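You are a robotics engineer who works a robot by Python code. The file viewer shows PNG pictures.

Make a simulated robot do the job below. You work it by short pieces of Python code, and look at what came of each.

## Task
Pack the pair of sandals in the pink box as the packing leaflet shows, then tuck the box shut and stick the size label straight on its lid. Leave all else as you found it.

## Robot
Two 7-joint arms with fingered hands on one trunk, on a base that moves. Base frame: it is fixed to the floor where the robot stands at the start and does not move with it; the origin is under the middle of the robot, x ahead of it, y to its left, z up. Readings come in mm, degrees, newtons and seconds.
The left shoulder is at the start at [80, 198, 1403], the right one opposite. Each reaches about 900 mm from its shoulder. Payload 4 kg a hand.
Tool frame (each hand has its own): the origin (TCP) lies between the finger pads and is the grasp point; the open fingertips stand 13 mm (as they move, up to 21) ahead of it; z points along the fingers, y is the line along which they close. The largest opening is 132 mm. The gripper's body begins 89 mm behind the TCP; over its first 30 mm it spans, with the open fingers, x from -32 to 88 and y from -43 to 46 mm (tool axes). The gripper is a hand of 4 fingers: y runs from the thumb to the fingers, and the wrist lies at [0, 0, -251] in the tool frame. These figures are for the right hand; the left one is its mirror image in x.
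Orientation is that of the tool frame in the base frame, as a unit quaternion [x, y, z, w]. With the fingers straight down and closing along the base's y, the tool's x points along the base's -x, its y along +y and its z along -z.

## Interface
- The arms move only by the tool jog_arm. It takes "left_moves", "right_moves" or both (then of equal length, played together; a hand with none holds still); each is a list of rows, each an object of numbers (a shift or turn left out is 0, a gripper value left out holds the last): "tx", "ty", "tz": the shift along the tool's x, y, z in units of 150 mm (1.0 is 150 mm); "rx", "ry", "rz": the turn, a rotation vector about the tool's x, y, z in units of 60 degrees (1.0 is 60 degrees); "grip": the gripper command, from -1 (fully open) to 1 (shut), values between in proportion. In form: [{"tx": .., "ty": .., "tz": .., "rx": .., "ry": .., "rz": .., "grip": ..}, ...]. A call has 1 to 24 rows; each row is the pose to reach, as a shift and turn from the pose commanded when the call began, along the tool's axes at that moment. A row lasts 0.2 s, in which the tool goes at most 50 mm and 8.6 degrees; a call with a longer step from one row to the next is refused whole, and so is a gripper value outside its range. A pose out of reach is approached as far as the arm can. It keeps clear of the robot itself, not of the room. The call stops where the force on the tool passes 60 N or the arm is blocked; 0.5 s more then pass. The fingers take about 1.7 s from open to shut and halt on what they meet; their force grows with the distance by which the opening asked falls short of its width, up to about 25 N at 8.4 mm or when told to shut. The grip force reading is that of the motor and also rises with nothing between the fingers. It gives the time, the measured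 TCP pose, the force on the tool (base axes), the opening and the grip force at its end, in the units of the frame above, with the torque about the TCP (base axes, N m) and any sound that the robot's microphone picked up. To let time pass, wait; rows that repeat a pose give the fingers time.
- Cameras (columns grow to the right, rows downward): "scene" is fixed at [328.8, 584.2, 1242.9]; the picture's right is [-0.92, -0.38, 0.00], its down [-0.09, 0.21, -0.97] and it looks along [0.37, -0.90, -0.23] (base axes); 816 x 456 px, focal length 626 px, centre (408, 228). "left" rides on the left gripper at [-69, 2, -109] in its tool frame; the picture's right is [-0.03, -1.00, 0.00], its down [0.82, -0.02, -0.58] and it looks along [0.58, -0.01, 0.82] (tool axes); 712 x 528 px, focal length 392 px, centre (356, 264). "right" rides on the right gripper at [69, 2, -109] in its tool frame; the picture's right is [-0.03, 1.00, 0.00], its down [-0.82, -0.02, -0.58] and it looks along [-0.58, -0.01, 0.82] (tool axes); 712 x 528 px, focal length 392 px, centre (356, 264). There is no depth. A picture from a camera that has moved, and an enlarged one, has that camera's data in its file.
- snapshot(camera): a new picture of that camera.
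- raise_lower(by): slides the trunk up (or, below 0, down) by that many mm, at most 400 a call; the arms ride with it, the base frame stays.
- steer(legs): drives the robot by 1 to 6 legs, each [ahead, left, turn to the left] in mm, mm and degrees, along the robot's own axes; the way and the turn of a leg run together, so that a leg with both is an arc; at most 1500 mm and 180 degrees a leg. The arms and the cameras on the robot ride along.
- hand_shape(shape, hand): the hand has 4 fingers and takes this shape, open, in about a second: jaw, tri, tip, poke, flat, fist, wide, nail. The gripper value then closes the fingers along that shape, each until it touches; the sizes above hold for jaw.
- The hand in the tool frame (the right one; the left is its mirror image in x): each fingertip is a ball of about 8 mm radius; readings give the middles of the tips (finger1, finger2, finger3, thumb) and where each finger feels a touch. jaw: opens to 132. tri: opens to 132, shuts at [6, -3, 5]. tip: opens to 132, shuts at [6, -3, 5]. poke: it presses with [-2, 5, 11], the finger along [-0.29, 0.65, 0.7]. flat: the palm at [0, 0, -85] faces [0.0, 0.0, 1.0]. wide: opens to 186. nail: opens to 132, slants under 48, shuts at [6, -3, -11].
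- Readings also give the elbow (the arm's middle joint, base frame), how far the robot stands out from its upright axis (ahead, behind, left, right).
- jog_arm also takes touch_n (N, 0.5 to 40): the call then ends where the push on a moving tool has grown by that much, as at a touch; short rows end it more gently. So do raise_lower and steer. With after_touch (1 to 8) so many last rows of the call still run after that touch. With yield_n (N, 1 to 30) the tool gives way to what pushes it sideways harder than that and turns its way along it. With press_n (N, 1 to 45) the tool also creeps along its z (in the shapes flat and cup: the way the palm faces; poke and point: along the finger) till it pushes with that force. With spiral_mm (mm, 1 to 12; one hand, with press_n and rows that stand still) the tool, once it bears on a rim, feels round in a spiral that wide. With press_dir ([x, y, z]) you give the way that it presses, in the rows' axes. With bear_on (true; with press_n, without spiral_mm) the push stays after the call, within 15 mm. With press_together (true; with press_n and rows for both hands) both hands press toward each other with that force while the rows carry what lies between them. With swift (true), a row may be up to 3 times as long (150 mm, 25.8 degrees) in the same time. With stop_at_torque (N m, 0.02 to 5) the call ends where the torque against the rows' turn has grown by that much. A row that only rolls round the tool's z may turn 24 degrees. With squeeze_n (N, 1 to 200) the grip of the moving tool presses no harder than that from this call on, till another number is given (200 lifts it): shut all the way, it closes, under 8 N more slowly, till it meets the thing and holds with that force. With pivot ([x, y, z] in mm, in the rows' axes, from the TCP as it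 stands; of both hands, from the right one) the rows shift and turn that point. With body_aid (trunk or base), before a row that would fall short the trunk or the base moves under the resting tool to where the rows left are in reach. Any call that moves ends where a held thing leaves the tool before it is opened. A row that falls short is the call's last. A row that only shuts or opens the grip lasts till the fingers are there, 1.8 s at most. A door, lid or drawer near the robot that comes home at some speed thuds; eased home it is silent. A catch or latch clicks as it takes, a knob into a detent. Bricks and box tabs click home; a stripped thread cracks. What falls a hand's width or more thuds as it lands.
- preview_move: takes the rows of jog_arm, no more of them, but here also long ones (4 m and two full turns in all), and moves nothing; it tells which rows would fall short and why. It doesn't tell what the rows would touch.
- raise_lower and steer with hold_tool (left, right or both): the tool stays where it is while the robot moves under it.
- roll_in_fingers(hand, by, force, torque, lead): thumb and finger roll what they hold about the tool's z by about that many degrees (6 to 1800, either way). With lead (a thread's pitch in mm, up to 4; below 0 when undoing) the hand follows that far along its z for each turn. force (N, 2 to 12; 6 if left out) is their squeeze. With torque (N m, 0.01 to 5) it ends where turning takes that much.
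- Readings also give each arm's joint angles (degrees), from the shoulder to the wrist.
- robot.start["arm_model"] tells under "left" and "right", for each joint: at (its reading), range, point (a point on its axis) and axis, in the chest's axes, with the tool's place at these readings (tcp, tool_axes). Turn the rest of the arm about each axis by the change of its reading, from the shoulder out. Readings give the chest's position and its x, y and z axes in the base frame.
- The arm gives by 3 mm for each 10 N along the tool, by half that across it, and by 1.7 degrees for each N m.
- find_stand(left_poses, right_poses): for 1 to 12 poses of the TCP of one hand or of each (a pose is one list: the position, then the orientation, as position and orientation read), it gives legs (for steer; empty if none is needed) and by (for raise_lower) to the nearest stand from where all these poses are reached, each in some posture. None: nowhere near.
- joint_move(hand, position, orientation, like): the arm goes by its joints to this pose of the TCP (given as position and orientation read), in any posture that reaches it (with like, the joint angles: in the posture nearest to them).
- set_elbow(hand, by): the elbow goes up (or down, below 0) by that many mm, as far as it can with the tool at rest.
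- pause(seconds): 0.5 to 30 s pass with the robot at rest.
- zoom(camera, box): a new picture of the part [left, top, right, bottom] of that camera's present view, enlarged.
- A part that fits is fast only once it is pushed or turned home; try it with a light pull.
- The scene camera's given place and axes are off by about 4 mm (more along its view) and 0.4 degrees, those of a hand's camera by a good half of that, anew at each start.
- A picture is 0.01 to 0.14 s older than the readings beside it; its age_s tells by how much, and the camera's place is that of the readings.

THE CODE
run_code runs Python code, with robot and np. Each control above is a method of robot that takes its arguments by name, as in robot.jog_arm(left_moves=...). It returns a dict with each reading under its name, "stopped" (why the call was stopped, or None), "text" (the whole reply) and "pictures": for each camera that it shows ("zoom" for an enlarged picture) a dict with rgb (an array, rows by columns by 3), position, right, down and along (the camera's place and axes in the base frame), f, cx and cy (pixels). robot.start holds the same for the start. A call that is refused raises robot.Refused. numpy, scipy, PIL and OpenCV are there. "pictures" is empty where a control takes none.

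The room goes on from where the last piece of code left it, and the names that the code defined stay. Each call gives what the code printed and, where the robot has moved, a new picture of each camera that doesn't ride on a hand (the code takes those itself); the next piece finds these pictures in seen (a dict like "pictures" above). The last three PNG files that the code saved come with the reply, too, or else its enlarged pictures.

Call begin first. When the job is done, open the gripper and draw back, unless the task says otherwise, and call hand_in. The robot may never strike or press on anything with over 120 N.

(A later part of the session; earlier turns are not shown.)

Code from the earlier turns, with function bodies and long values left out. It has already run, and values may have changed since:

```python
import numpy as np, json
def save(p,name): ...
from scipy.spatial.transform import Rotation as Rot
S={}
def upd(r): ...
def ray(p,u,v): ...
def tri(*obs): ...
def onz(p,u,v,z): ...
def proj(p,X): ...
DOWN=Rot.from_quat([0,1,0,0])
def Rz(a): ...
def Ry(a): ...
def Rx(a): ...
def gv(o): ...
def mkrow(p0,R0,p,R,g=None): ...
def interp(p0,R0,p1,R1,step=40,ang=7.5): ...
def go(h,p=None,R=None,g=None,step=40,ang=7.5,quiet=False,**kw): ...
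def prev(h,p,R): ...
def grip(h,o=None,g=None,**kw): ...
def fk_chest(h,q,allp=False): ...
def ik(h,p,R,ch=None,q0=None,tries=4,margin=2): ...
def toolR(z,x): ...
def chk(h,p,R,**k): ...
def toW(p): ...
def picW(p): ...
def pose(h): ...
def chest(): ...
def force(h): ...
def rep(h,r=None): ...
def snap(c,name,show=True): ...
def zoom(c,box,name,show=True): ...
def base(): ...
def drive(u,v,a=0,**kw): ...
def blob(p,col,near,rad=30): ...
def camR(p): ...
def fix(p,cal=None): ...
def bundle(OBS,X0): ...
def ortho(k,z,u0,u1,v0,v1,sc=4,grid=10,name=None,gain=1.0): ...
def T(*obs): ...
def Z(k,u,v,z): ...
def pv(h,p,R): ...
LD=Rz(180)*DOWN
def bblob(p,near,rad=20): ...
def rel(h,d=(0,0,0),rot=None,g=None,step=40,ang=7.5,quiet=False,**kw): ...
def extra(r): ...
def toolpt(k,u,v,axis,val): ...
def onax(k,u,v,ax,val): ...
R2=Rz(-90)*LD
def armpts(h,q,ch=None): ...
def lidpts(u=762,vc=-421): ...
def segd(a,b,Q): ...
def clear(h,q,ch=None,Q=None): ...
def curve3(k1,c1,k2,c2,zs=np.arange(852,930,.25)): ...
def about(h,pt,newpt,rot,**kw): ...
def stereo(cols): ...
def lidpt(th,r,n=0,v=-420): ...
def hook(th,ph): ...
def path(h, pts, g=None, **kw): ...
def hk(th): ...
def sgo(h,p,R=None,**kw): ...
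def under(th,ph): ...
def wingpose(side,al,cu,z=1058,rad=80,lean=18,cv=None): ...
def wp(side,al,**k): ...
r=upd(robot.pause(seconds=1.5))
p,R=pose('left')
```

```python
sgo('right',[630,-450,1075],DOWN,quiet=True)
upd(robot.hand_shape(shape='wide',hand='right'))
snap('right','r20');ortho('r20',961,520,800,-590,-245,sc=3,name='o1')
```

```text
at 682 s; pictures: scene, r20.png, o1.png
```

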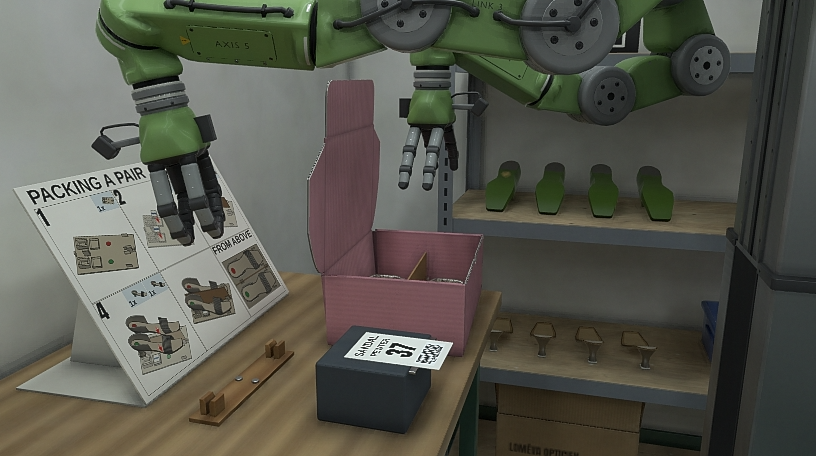

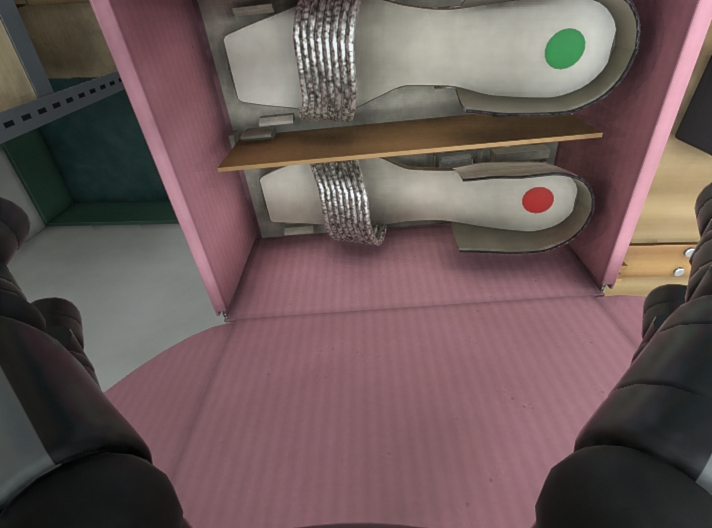

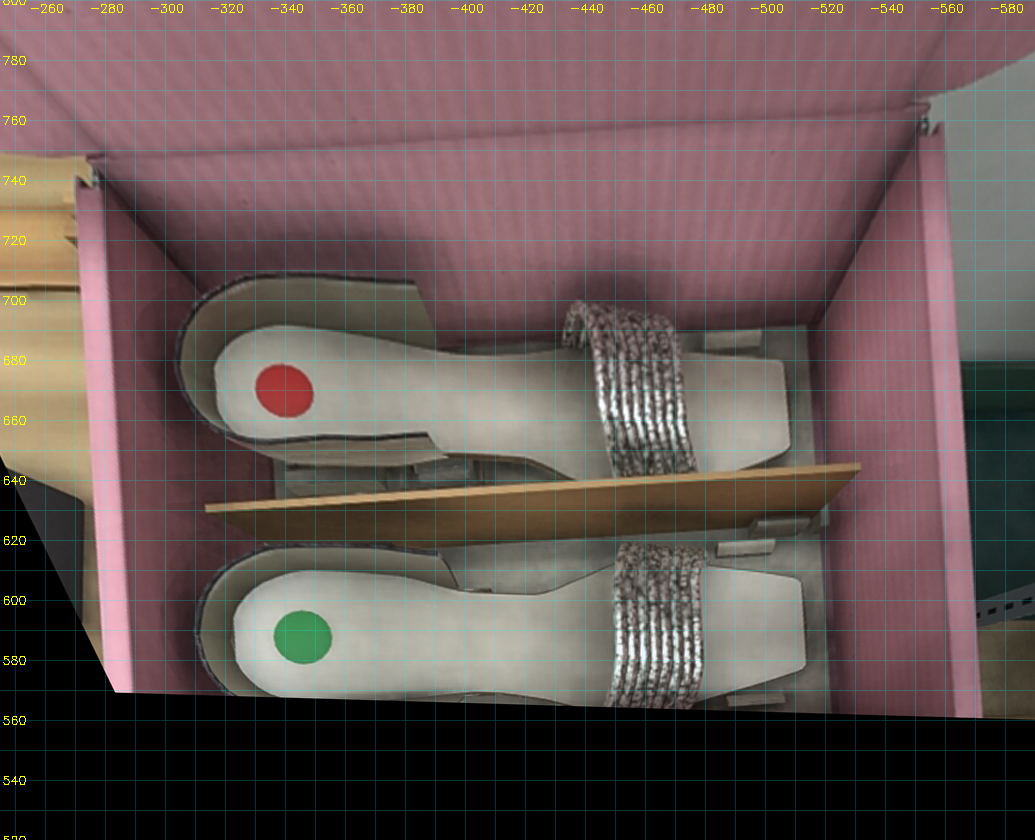

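```python
upd(robot.hand_shape(shape='jaw',hand='right'))
sgo('right',[620,-540,1075],DOWN,quiet=True)
sgo('left',[780,-60,1060],R2,quiet=True,g=gv(30))
sgo('left',[660,-120,1040],LD,quiet=True)
Rq=Rz(3.7)*LD
sgo('left',[635,-280.5,1010],Rq,quiet=True)
sgo('left',[635,-280.5,985],Rq,quiet=True)
snap('left','l70');print(Z('l70',356,150,961))
```

```text
[ 613.4 -286.4  961. ]
at 693 s; pictures: scene, l70.png
```

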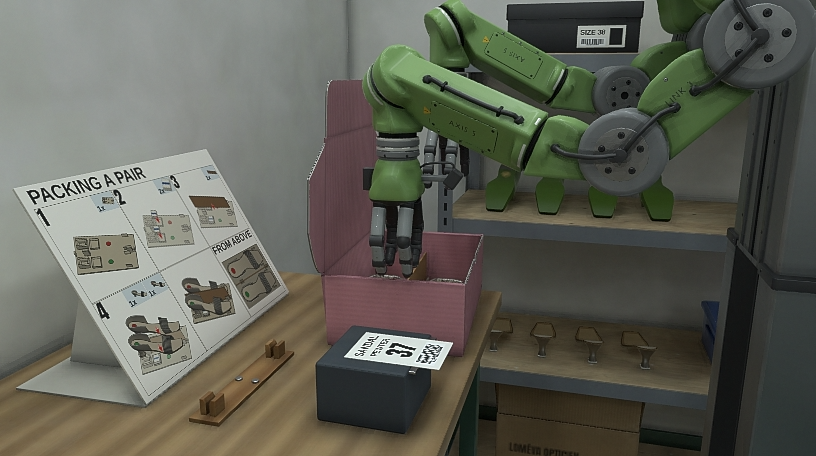

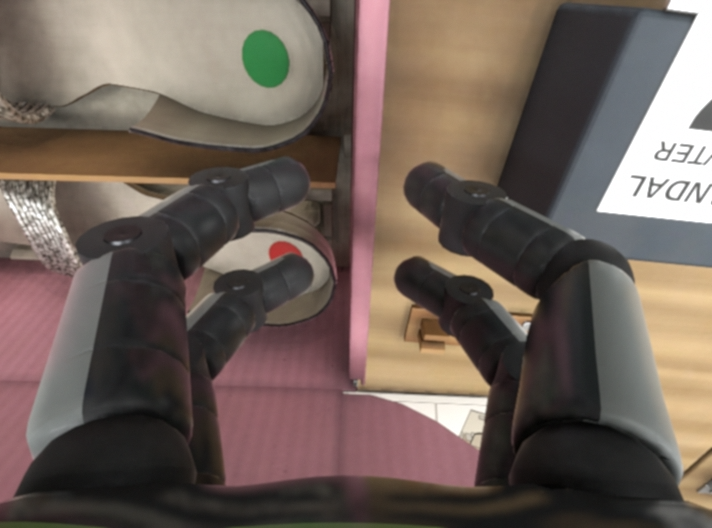

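```python
rel('left',(0,2.5,-29),step=6,touch_n=3)
grip('left',g=1.0,squeeze_n=14)
piv=np.array([700,-560,956.])
about('left',piv,piv+[2,0,0],Rz(-3.8),step=2,ang=0.5,touch_n=10)
grip('left',28,squeeze_n=200)
rel('left',(0,0,60),step=15,quiet=True)
sgo('left',[680,-100,1060],LD,quiet=True)
sgo('right',[630,-430,1075],DOWN,quiet=True)
upd(robot.hand_shape(shape='wide',hand='right'))
snap('right','r20');ortho('r20',961,520,800,-590,-245,sc=3,name='o1')
```

```text
left pos [ 636.2 -277.9  958.2] z [-0.002, -0.002, -1.0] y [0.067, -0.998, 0.002] F [-0.7  0.5 -0.3] M [0.01, -0.0, 0.02] open 30.0 gf 0.1 stop None
   > left_touch: [[-17.9, 5.2, 4.4], [17.8, 5.4, 5.5], [17.9, -4.9, 5.1], [-18.3, -5.0, 5.0]]
left pos [ 633.6 -278.1  956.1] z [-0.004, -0.002, -1.0] y [0.065, -0.998, 0.002] F [-0.1  0.3 -0.1] M [0.0, 0.03, 0.01] open 5.5 gf 14.0 stop None
   > left_touch: [[-18.4, 4.6, 5.2], [18.3, 4.8, 5.5], [18.2, -5.3, 4.8], [-18.2, -5.0, 5.8]]
left pos [ 655.4 -273.9  956.3] z [-0.006, 0.0, -1.0] y [-0.005, -1.0, -0.0] F [-0.7  0.3 -0.4] M [-0.0, -0.02, -0.04] open 5.6 gf 13.8 stop None
left pos [ 655.5 -275.7  957.7] z [-0.004, 0.0, -1.0] y [-0.003, -1.0, -0.0] F [-0.3 -0.9 -0.1] M [0.0, 0.02, 0.01] open 28.8 gf 0.1 stop None
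at 706 s; pictures: scene, r20.png, o1.png
```

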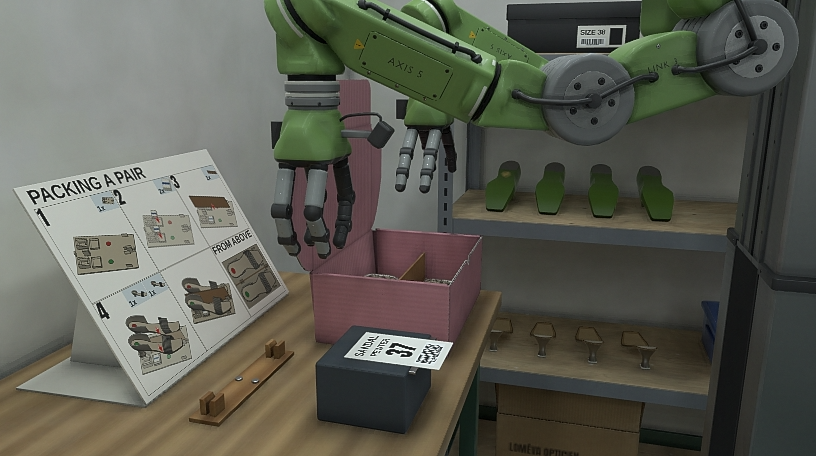

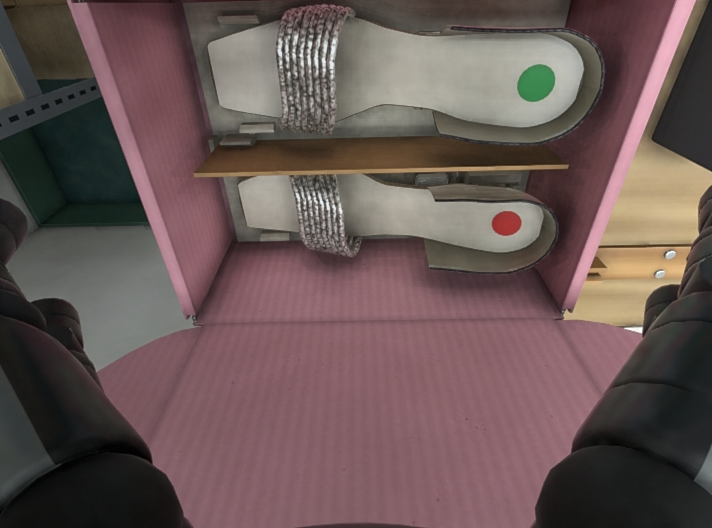

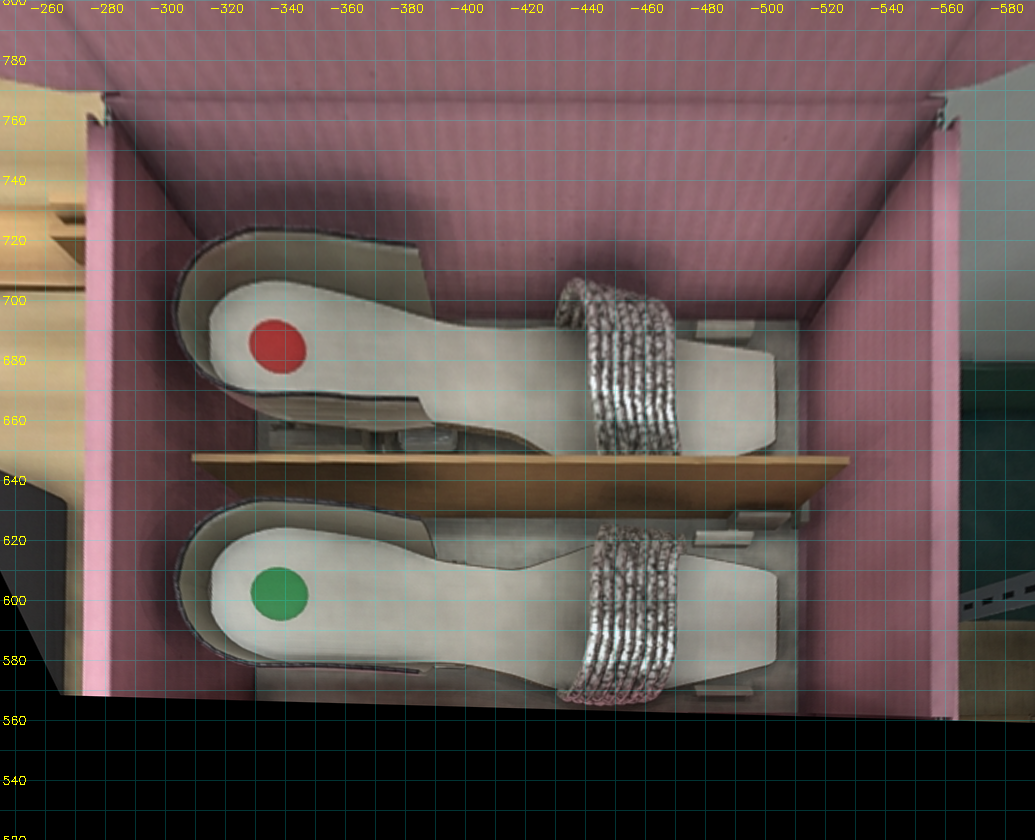

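```python
upd(robot.hand_shape(shape='jaw',hand='right'))
sgo('right',[610,-560,1075],DOWN,quiet=True)
Rl=R2*Rot.from_euler('y',0,degrees=True)
Rw0=Rz(-90)*Ry(-15)*LD
sgo('left',[765,-100,1110],Rw0,quiet=True,g=gv(44))
snap('left','l71');zoom('scene',[255,70,405,290],'sz22')
```

```text
at 711 s; pictures: scene, l71.png, sz22.png
```

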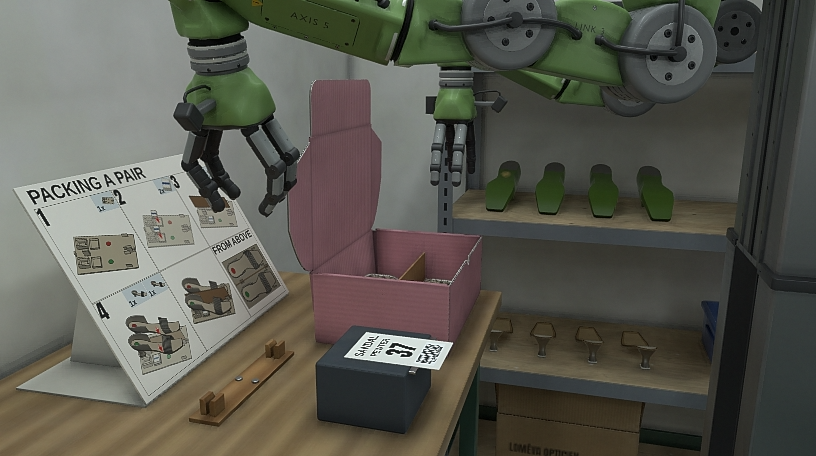

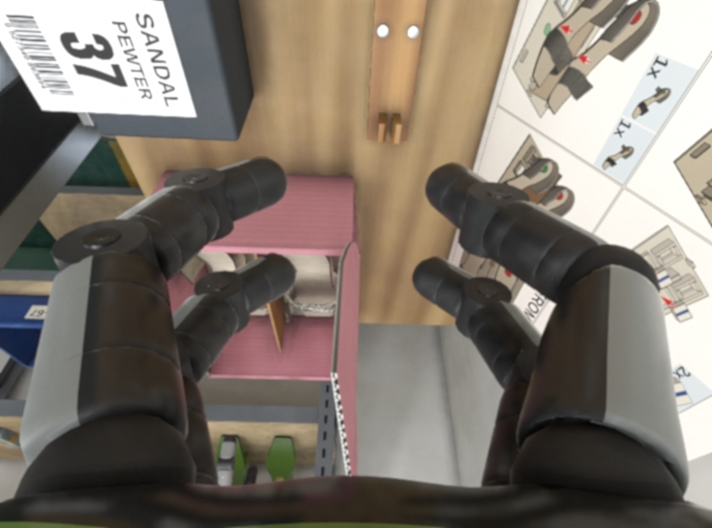

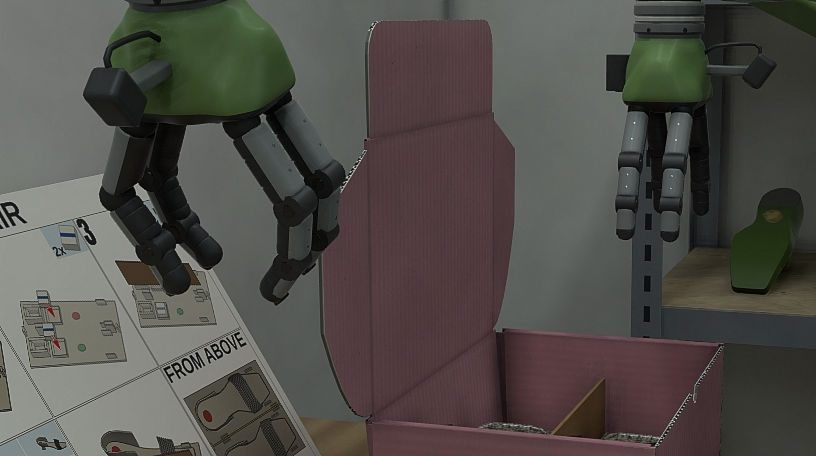

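```python
import inspect
snap('left','l72',True); snap('scene','s72',True)
rep('left'); rep('right'); print(base(), chest())
```

```text
left pos [ 765.5  -99.2 1108.5] z [0.001, -0.263, -0.965] y [-1.0, -0.004, 0.001] F [-0.8  0.6  0. ] M [0.01, -0.0, -0.01] open 44.8 gf 0.0 stop None
right pos [ 612.2 -558.9 1076. ] z [-0.002, 0.0, -1.0] y [0.001, 1.0, 0.0] F [ 0.1 -0.1  0.2] M [0.02, -0.01, -0.03] open 131.7 gf 0.0 stop None
[ 218.5 -420.1    0. ] (array([ 219.7, -419.2, 1432.3]), array([[ 1.,  0.,  0.],
       [-0.,  1.,  0.],
       [-0., -0.,  1.]]))
at 711 s; pictures: l72.png, s72.png
```

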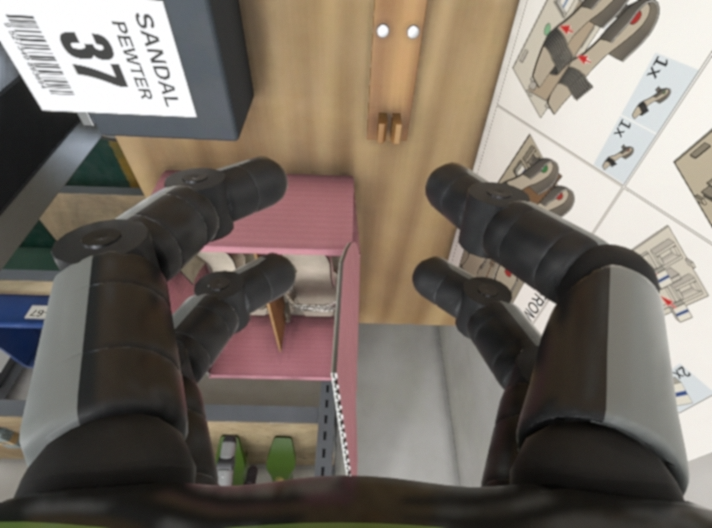

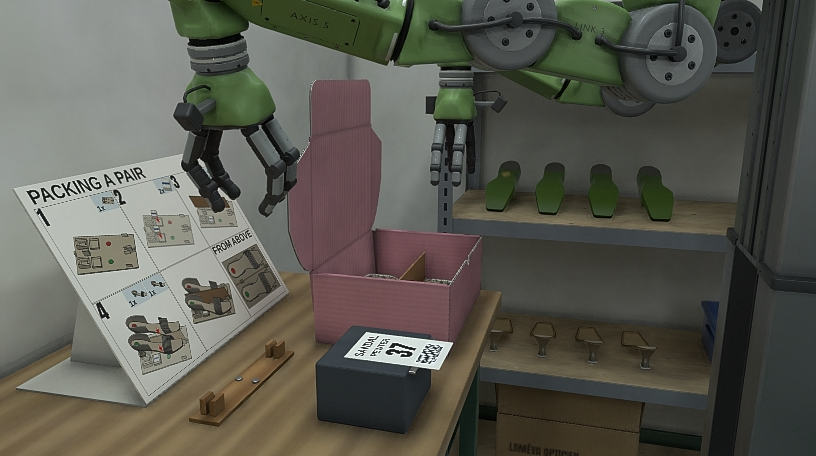

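```python
zoom('scene',[260,60,420,300],'sz23',True)
zoom('left',[280,220,420,480],'lz72',True)
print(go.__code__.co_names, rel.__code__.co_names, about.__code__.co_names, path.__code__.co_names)
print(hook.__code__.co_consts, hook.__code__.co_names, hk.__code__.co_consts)
for th in (0,20,40,60,80): print(th, hk(th), lidpt(th,198), lidpt(th,198,10))
```

```text
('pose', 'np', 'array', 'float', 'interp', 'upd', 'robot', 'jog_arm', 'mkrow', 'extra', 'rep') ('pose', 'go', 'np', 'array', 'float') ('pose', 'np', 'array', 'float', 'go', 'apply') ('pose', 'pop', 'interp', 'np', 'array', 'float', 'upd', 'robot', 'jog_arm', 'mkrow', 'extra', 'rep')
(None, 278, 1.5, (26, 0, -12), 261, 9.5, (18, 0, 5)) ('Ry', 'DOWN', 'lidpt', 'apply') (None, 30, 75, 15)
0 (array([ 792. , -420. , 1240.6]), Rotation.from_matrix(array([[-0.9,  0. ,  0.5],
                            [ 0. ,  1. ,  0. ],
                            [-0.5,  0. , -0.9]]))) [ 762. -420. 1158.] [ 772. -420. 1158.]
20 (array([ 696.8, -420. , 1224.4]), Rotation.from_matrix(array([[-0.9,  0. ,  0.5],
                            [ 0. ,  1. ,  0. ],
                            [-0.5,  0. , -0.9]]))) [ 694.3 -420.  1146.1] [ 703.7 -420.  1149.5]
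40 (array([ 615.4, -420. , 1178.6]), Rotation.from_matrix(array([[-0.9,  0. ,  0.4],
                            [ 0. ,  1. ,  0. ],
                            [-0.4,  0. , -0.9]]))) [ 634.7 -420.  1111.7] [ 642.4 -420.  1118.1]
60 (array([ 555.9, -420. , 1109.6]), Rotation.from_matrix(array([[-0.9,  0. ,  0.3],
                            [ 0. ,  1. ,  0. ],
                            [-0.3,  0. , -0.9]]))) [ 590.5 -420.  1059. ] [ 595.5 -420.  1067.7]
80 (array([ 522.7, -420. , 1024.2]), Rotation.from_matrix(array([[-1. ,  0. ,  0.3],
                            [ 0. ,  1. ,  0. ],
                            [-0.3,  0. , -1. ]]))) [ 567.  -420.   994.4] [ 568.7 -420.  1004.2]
at 711 s; pictures: sz23.png, lz72.png
```

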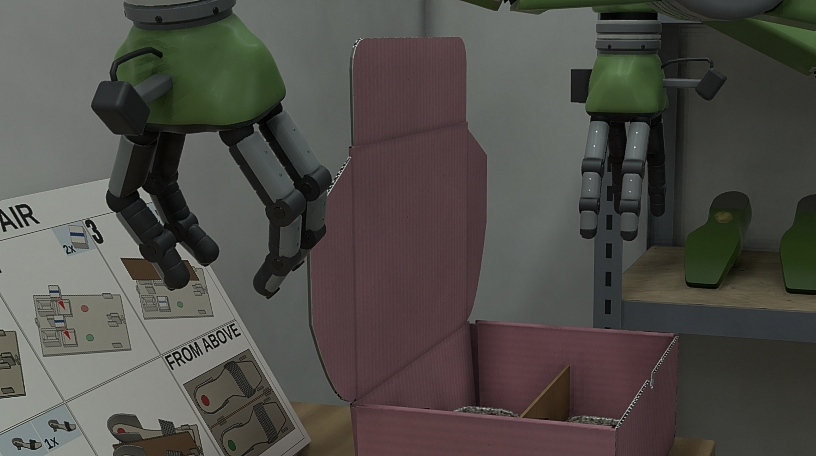

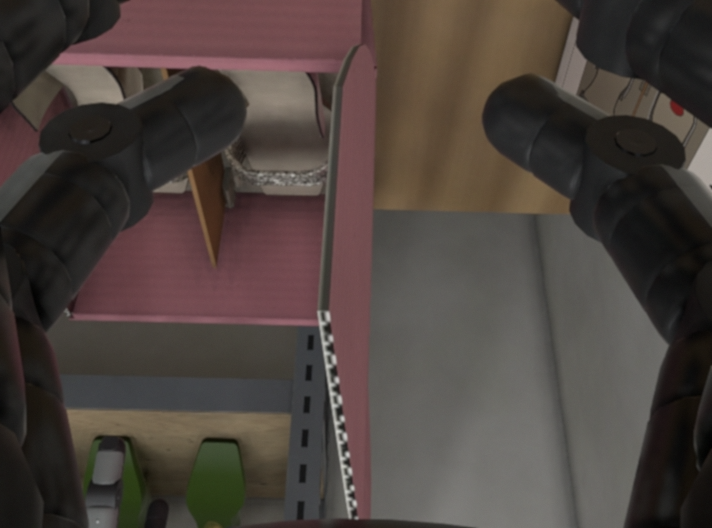

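```python
print('tip top', onax('lz72',324,312,1,-187))
print('tip low', onax('lz72',338,90,1,-187))
print('root low', onax('lz72',360,46,1,-283))
print('crease', onax('lz72',375,70,1,-283), onax('lz72',372,300,1,-283), onax('lz72',370,510,1,-283))
print('scene', T(('lz72',338,90),('sz23',310,322)))
print('scene root', T(('lz72',375,68),('sz23',353,402)))
print(onax('sz23',353,402,1,-283), onax('sz23',352,148,1,-283), onax('sz23',467,122,1,-553), onax('sz23',471,320,1,-553))
print('right wing tip', onax('sz23',487,155,1,-649), onax('sz23',484,255,1,-649))
```

```text
tip top [ 755.7 -187.  1114.5]
tip low [ 756.6 -187.  1045. ]
root low [ 763.2 -283.   938.5]
crease [ 770.5 -283.   953.3] [ 770.  -283.  1066.9] [ 770.  -283.  1137.6]
scene (array([ 756.8, -183.6, 1047.7]), [0.1, 0.1])
scene root (array([ 769.6, -275. ,  960. ]), [0.9, 0.9])
[ 772.4 -283.   957.9] [ 765.5 -283.  1158.5] [ 766.3 -553.  1158.9] [ 764.7 -553.   962.4]
right wing tip [ 777.4 -649.  1117.6] [ 781.7 -649.  1010.7]
at 711 s; pictures: none, as the robot has not moved
```

```python
CL=np.array([767.5,-281.,0])
def lw(al,d=68,z=1098,C=None):
    C=CL if C is None else C
    a=np.radians(al)
    return np.array([C[0]-d*np.sin(a),C[1]+d*np.cos(a),z]), Rz(-90+al)*Ry(-15)*LD
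for al in (7,30,60,90,110):
    p,R=lw(al); print(al,p.round(0),chk('left',p,R))
p,R=lw(7,160); sgo('left',p,R,step=20)
p,R=lw(7,110); sgo('left',p,R,step=20,touch_n=3)
snap('left','l73',True)
```

```text
left [ 759.2 -213.5 1098. ] err 0.0 [  9.4  -3.7  80.7  34.6 138.2 145.1 -54.1]
7 [ 759. -214. 1098.] (np.float64(0.0001929151334235664), array([  9.4,  -3.7,  80.7,  34.6, 138.2, 145.1, -54.1]))
left [ 733.5 -222.1 1098. ] err 0.0 [  8.2 -15.7  78.6  55.8 135.7 146.9 -30.8]
30 [ 734. -222. 1098.] (np.float64(0.00039346878558471654), array([  8.2, -15.7,  78.6,  55.8, 135.7, 146.9, -30.8]))
left [ 708.6 -247.  1098. ] err 0.0 [  1.5 -22.4  70.4  78.  128.  148.1   2.6]
60 [ 709. -247. 1098.] (np.float64(0.0041770999104354), array([  1.5, -22.4,  70.4,  78. , 128. , 148.1,   2.6]))
left [ 699.5 -281.  1098. ] err 0.0 [ -9.8 -23.1  67.4  83.5 116.6 148.5  38. ]
90 [ 700. -281. 1098.] (np.float64(0.002239876915005777), array([ -9.8, -23.1,  67.4,  83.5, 116.6, 148.5,  38. ]))
left [ 703.6 -304.3 1098. ] err 0.0 [-16.7 -18.1  64.9  80.7 104.9 153.9  56.6]
110 [ 704. -304. 1098.] (np.float64(0.021283157403454628), array([-16.7, -18.1,  64.9,  80.7, 104.9, 153.9,  56.6]))
left pos [ 747.  -122.3 1098.2] z [0.036, -0.258, -0.965] y [-0.993, -0.114, -0.007] F [ 0.1 -0.1  0.2] M [0.04, 0.02, 0.01] open 44.8 gf 0.0 stop None
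left pos [ 754.2 -172.6 1097.1] z [0.024, -0.259, -0.965] y [-0.993, -0.119, 0.007] F [-0.6  1.1  0.3] M [0.01, -0.0, -0.02] open 44.8 gf 0.1 stop None
at 715 s; pictures: scene, l73.png
```

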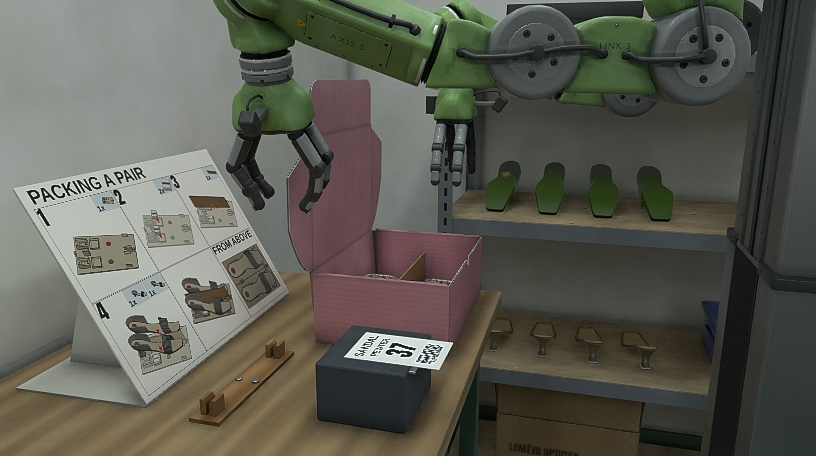

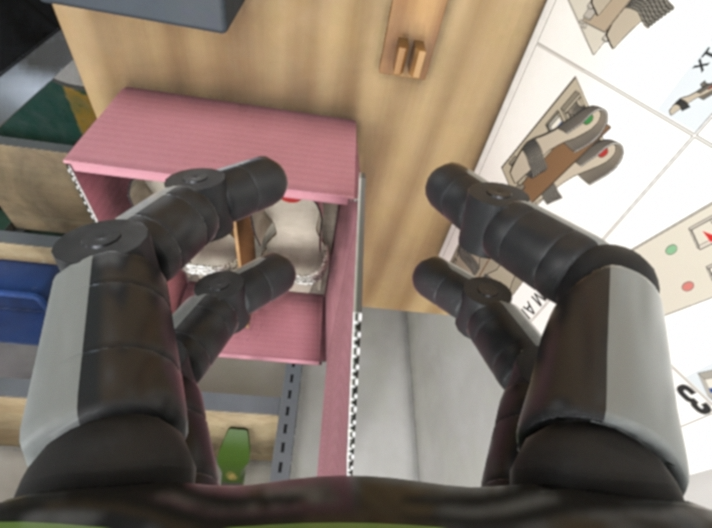

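```python
p,R=lw(7,68); sgo('left',p,R,step=20,touch_n=3)
grip('left',14); snap('left','l74',True)
grip('left',g=1); rep('left')
snap('left','l75',True)
```

```text
left pos [ 761.  -212.7 1099.2] z [0.037, -0.259, -0.965] y [-0.992, -0.129, -0.003] F [ 0.8 -0.1  0.2] M [-0.03, -0.01, -0.03] open 44.8 gf 0.1 stop None
left pos [ 760.8 -212.6 1099.2] z [0.037, -0.259, -0.965] y [-0.992, -0.129, -0.003] F [-0.4 -0.8 -0.4] M [-0.03, -0.03, -0.04] open 12.3 gf 0.0 stop None
   > left_touch: [[-17.6, 2.2, 4.0], [18.1, 1.8, 4.0], [18.0, -1.3, 4.5], [-18.6, -1.8, 3.5]]
left pos [ 760.5 -212.8 1099.1] z [0.037, -0.256, -0.966] y [-0.992, -0.129, -0.003] F [ 0.2 -0.1  0. ] M [0.02, 0.04, -0.01] open 0.1 gf 25.0 stop None
left pos [ 760.5 -212.8 1099.1] z [0.037, -0.256, -0.966] y [-0.992, -0.129, -0.003] F [ 0.2 -0.1  0. ] M [0.02, 0.04, -0.01] open 0.1 gf 25.0 stop None
at 720 s; pictures: scene, l74.png, l75.png
```

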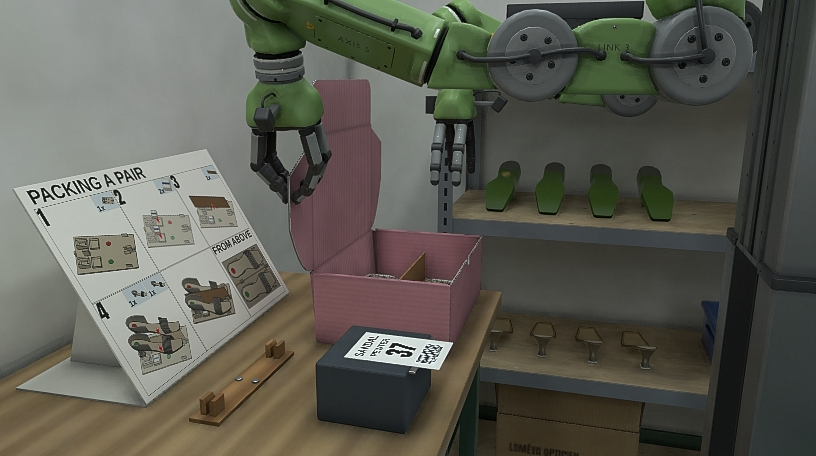

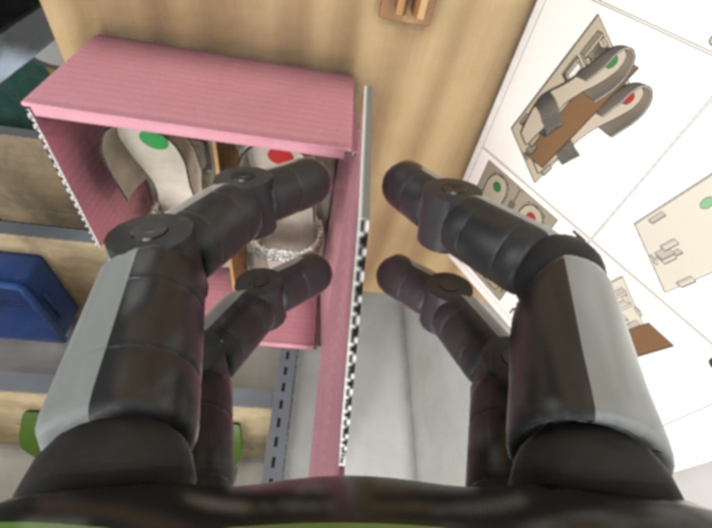

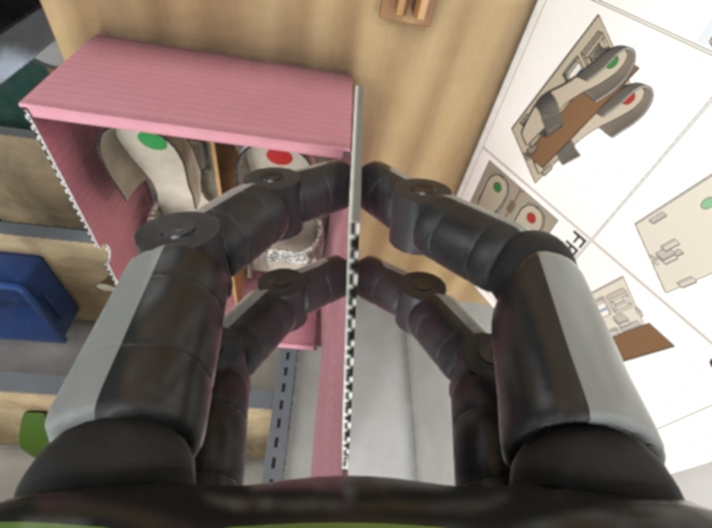

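```python
CL=np.array([768.,-281.,0])
for al in (17,27,37,47):
    p,R=lw(al); go('left',p,R,step=6,ang=3.4)
    if S.get('stopped') or np.linalg.norm(force('left'))>5: print('halt'); break
snap('left','l76',True)
```

```text
> left_touch: [[-17.7, 2.6, 4.3], [17.3, 2.5, 4.0], [17.5, -1.3, 4.3], [-18.1, -0.9, 3.8]]
left pos [ 747.4 -214.1 1099.6] z [0.076, -0.242, -0.967] y [-0.958, -0.287, -0.003] F [-0.1  1.4  1.1] M [0.02, -0.0, -0.05] open 0.1 gf 25.5 stop None
   > left_touch: [[-17.7, 1.3, 4.9], [17.9, 2.0, 4.3], [17.8, -0.8, 3.1], [-17.5, -1.9, 3.0]]
left pos [ 736.6 -221.9 1097.4] z [0.121, -0.229, -0.966] y [-0.891, -0.454, -0.004] F [ 0.5  2.  -0.9] M [-0.01, 0.05, -0.07] open 0.6 gf 25.1 stop None
   > left_touch: [[-18.2, 1.3, 3.5], [19.3, 1.5, 4.2], [18.1, -1.5, 4.2], [-17.8, -1.6, 3.7]]
left pos [ 728.4 -225.7 1097.8] z [0.151, -0.206, -0.967] y [-0.8, -0.599, 0.002] F [0.3 1.8 0. ] M [0.1, 0.05, -0.15] open 0.6 gf 25.0 stop None
   > left_touch: [[-17.9, 0.5, 4.5], [19.8, 1.9, 4.0], [18.2, -1.4, 3.9], [-18.3, -1.7, 4.0]]
left pos [ 716.7 -234.4 1098.8] z [0.185, -0.181, -0.966] y [-0.681, -0.732, 0.007] F [ 0.6  1.  -0.5] M [0.08, 0.1, -0.06] open 0.6 gf 24.6 stop None
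at 724 s; pictures: scene, l76.png
```

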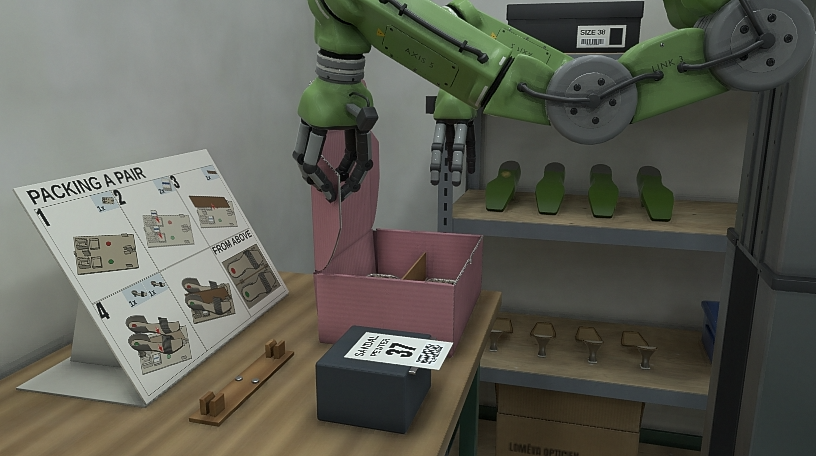

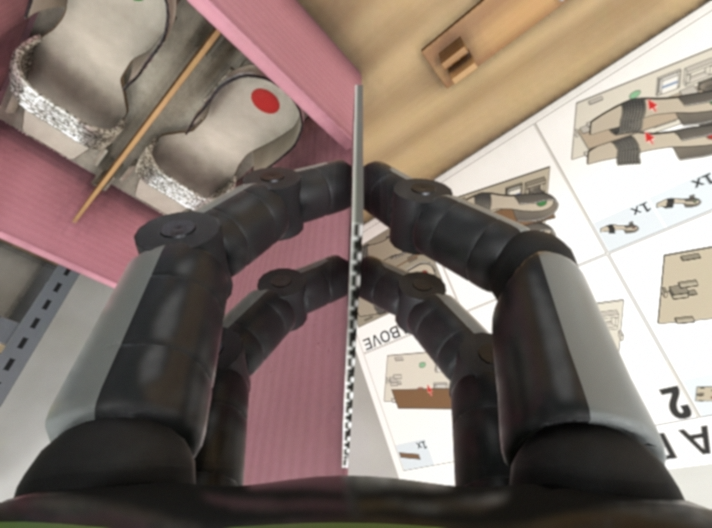

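```python
CL=np.array([767.,-281.,0])
for al in (57,67,77,87):
    p,R=lw(al); go('left',p,R,step=6,ang=3.4)
    if S.get('stopped') or np.linalg.norm(force('left'))>5: print('halt'); break
snap('left','l77',True); zoom('scene',[260,60,520,360],'sz24',True)
```

```text
> left_touch: [[-18.5, 1.3, 4.2], [18.7, 2.9, 3.7], [18.2, -0.5, 4.4], [-18.7, -2.2, 3.6]]
left pos [ 709.8 -245.4 1098. ] z [0.222, -0.137, -0.965] y [-0.545, -0.839, -0.006] F [-1.3  1.8  0.3] M [0.08, 0.08, -0.09] open 0.7 gf 25.5 stop None
   > left_touch: [[-18.2, 0.0, 4.0], [18.6, 3.0, 4.0], [17.8, 0.9, 3.2], [-18.0, -2.8, 3.7]]
left pos [ 705.7 -253.5 1099.7] z [0.239, -0.104, -0.965] y [-0.39, -0.921, 0.003] F [-0.7 -0.2  1.4] M [0.11, 0.11, -0.19] open 0.7 gf 25.3 stop None
   > left_touch: [[-18.0, 1.2, 3.6], [18.7, 1.4, 4.2], [17.7, -0.7, 4.2], [-18.2, -2.7, 3.9]]
left pos [ 699.6 -266.  1098.2] z [0.248, -0.055, -0.967] y [-0.222, -0.975, -0.002] F [-1.5  0.9  3.7] M [0.04, 0.01, -0.12] open 0.7 gf 25.1 stop None
   > left_touch: [[-18.0, 0.9, 4.5], [18.6, 1.7, 4.2], [18.7, -1.1, 4.2], [-17.8, -1.9, 3.8]]
left pos [ 698.4 -278.5 1098.8] z [0.256, -0.011, -0.967] y [-0.05, -0.999, -0.001] F [-3.5 -0.7  5.8] M [0.06, 0.06, -0.14] open 0.6 gf 25.3 stop None
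halt
at 729 s; pictures: scene, l77.png, sz24.png
```

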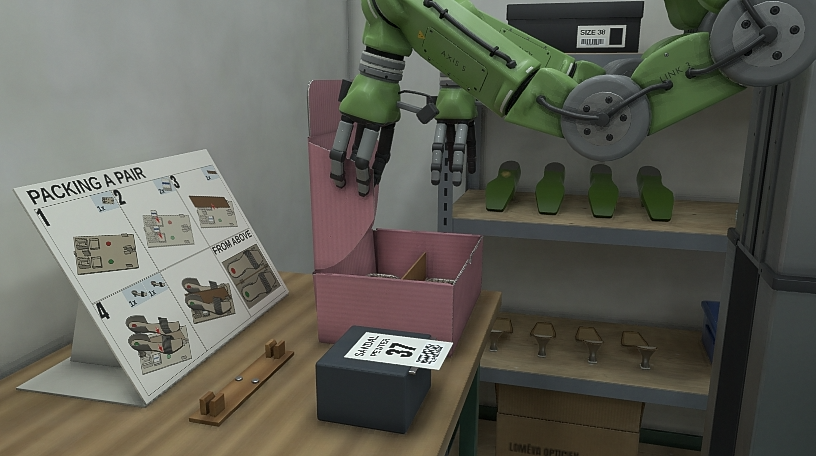

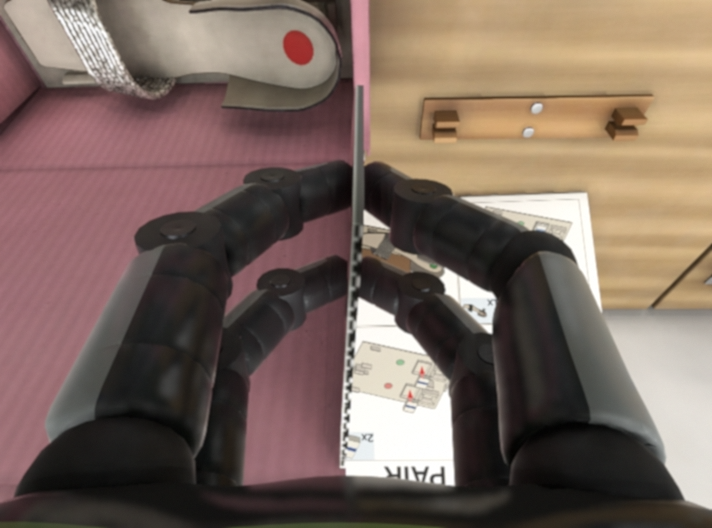

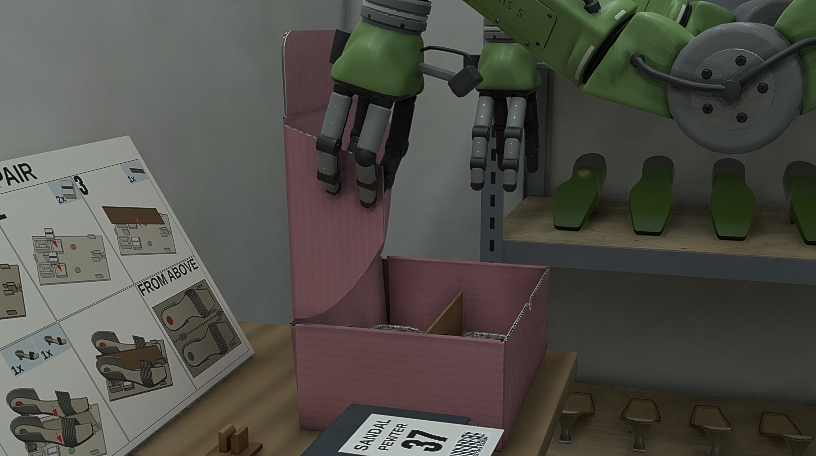

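```python
CL=np.array([765.,-281.,0])
p,R=lw(87,z=1099.5); go('left',p,R,step=3)
r=robot.pause(seconds=0.6); upd(r); rep('left')
zoom('scene',[295,235,365,290],'sz25',True)
zoom('left',[300,0,420,200],'lz77',True)
```

```text
> left_touch: [[-17.9, 0.8, 4.4], [19.9, 2.3, 4.4], [17.9, -0.5, 3.9], [-17.8, -1.6, 3.7]]
left pos [ 698.1 -278.5 1097.1] z [0.259, -0.019, -0.966] y [-0.057, -0.998, 0.004] F [-1.8 -0.5  3.2] M [0.07, 0.08, -0.15] open 0.6 gf 24.8 stop None
left pos [ 698.1 -278.4 1097.1] z [0.261, -0.019, -0.965] y [-0.057, -0.998, 0.004] F [-1.  -1.   2.4] M [0.04, 0.09, -0.2] open 0.6 gf 24.1 stop None
at 730 s; pictures: scene, sz25.png, lz77.png
```

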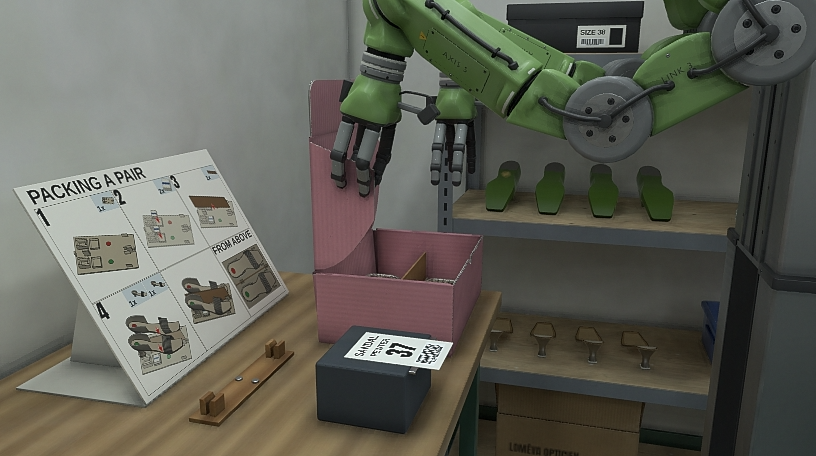

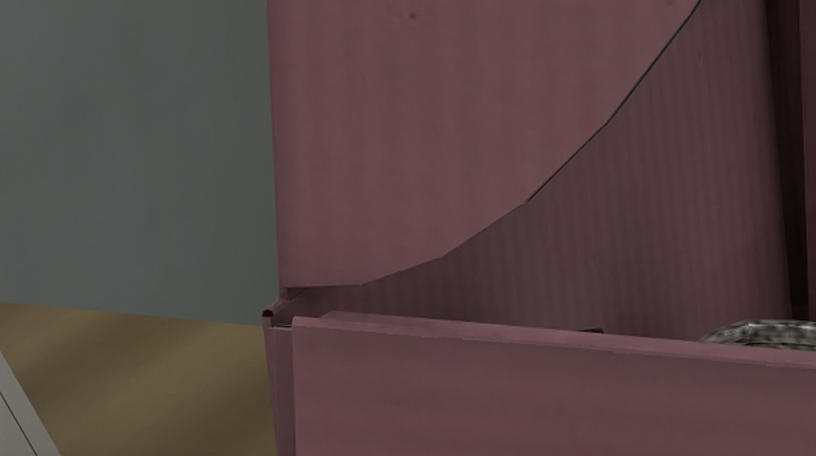

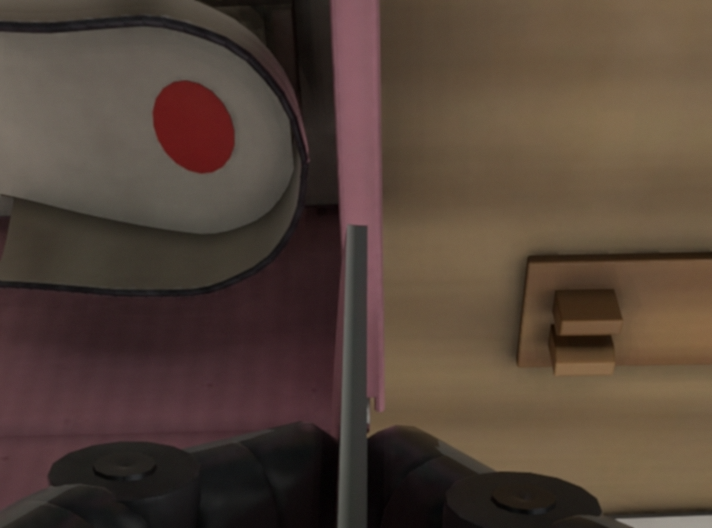

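```python
CL=np.array([764.,-281.,0])
for al in (97,107):
    p,R=lw(al,z=1100); go('left',p,R,step=6,ang=3.4)
    if S.get('stopped') or np.linalg.norm(force('left'))>7: print('halt'); break
r=robot.pause(seconds=1.0); upd(r); rep('left')
snap('left','l78',True)
for al in (98,89):
    p,R=lw(al,z=1100); go('left',p,R,step=6,ang=3.4)
r=robot.pause(seconds=1.0); upd(r); rep('left')
```

```text
> left_touch: [[-18.3, 0.7, 4.1], [19.3, 2.2, 3.3], [17.8, -1.0, 3.8], [-18.4, -1.6, 4.6]]
left pos [ 696.5 -288.9 1098. ] z [0.254, 0.032, -0.967] y [0.117, -0.993, -0.002] F [-0.4  0.4  0.2] M [0.01, 0.13, -0.12] open 0.6 gf 25.1 stop None
   > left_touch: [[-18.0, 1.6, 4.5], [19.3, 1.5, 3.0], [17.9, -0.7, 4.3], [-18.2, -1.1, 3.9]]
left pos [ 699.7 -299.6 1100.8] z [0.244, 0.077, -0.967] y [0.299, -0.954, -0.0] F [-0.3 -0.3 -3.2] M [0.02, 0.23, -0.07] open 0.6 gf 24.8 stop None
left pos [ 699.7 -299.6 1100.9] z [0.246, 0.077, -0.966] y [0.297, -0.955, -0.0] F [-0.   0.5 -3.6] M [-0.02, 0.23, -0.06] open 0.6 gf 24.9 stop None
   > left_touch: [[-18.5, 1.1, 3.9], [19.7, 1.9, 4.5], [17.7, -1.3, 3.3], [-17.6, -1.5, 4.3]]
left pos [ 697.1 -288.8 1099.9] z [0.261, 0.035, -0.965] y [0.141, -0.99, 0.002] F [ 0.6  1.8 -3. ] M [0.0, 0.21, -0.02] open 0.5 gf 24.9 stop None
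   > left_touch: [[-18.3, 2.0, 3.7], [18.1, 2.0, 4.3], [17.3, -1.1, 4.5], [-18.1, -0.7, 4.4]]
left pos [ 695.4 -281.7 1100.3] z [0.264, -0.003, -0.965] y [-0.012, -1.0, -0.0] F [ 1.2 -0.2 -3.1] M [0.03, 0.11, 0.07] open 0.5 gf 25.4 stop None
left pos [ 695.2 -280.6 1100.9] z [0.264, -0.003, -0.965] y [-0.012, -1.0, -0.0] F [ 1.   2.1 -2.9] M [0.01, 0.11, 0.0] open 0.5 gf 25.0 stop None
at 736 s; pictures: scene, l78.png
```

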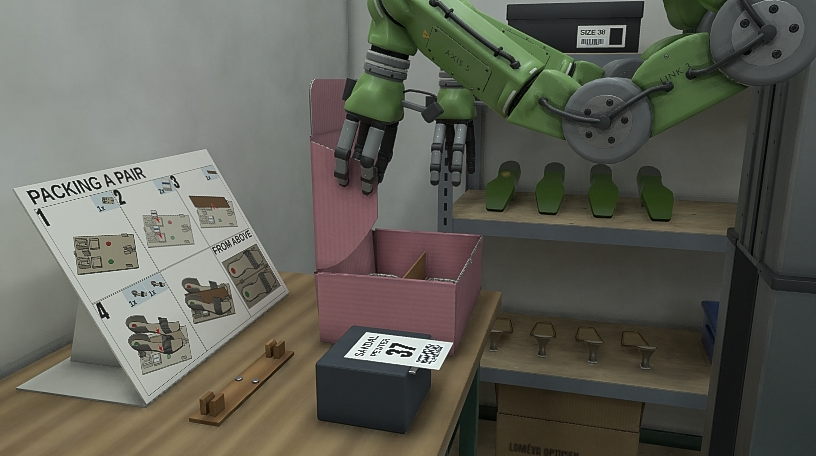

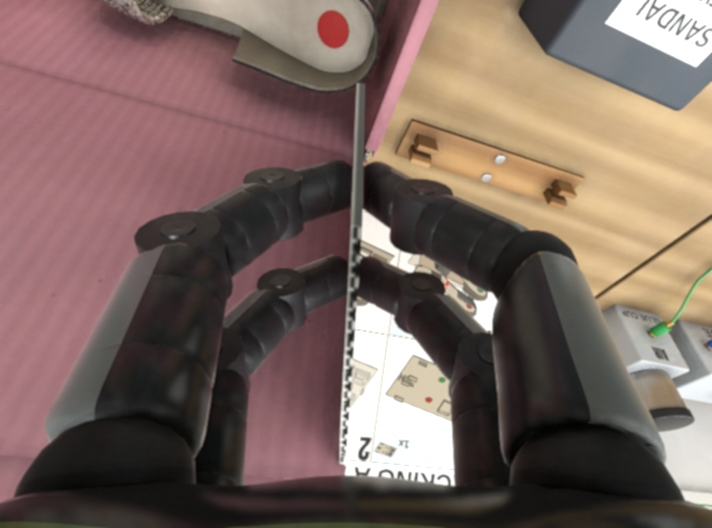

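```python
CL=np.array([765.,-281.,0])
p,R=lw(88,z=1098.5); go('left',p,R,step=3)
grip('left',44); rep('left')
r=robot.pause(seconds=1.0); upd(r)
snap('left','l79',True)
```

```text
> left_touch: [[-18.0, 2.7, 4.2], [18.1, 2.7, 4.5], [17.7, -0.6, 3.7], [-19.1, -1.4, 4.5]]
left pos [ 697.5 -280.4 1099.8] z [0.254, -0.008, -0.967] y [-0.036, -0.999, -0.002] F [-0.2  1.7 -1.9] M [0.03, 0.08, 0.07] open 0.6 gf 25.4 stop None
left pos [ 697.3 -279.9 1097.6] z [0.254, -0.008, -0.967] y [-0.038, -0.999, -0.002] F [0.1 0.1 0.7] M [0.03, 0.02, 0.03] open 45.0 gf 0.0 stop None
left pos [ 697.3 -279.9 1097.6] z [0.254, -0.008, -0.967] y [-0.038, -0.999, -0.002] F [0.1 0.1 0.7] M [0.03, 0.02, 0.03] open 45.0 gf 0.0 stop None
at 741 s; pictures: scene, l79.png
```

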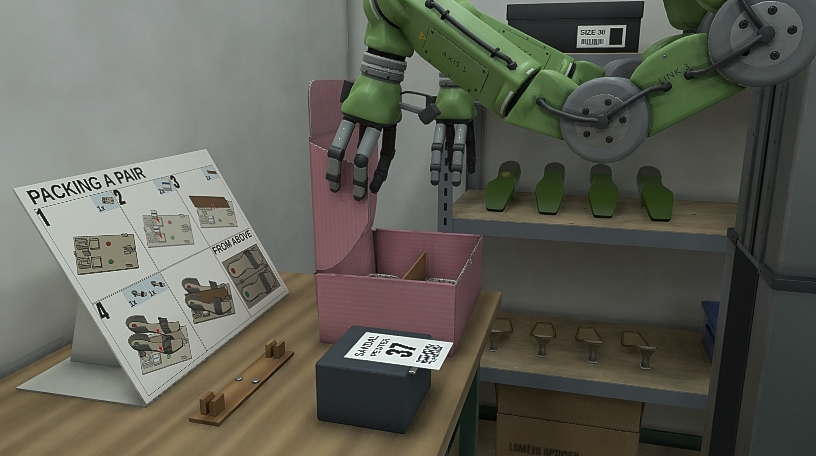

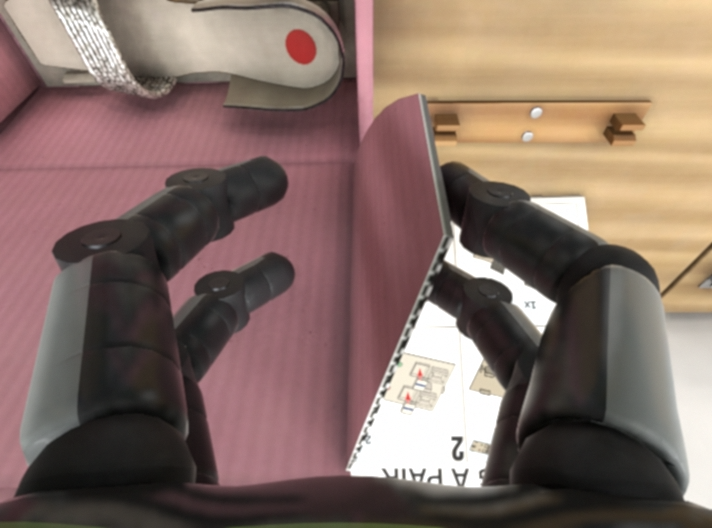

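```python
grip('left',75); r=robot.pause(seconds=1.0); upd(r)
snap('left','l80',True)
```

```text
left pos [ 697.3 -280.1 1097.7] z [0.254, -0.008, -0.967] y [-0.038, -0.999, -0.002] F [ 0.3 -0.1  0.1] M [-0.0, -0.01, -0.03] open 73.7 gf 0.1 stop None
at 742 s; pictures: scene, l80.png
```

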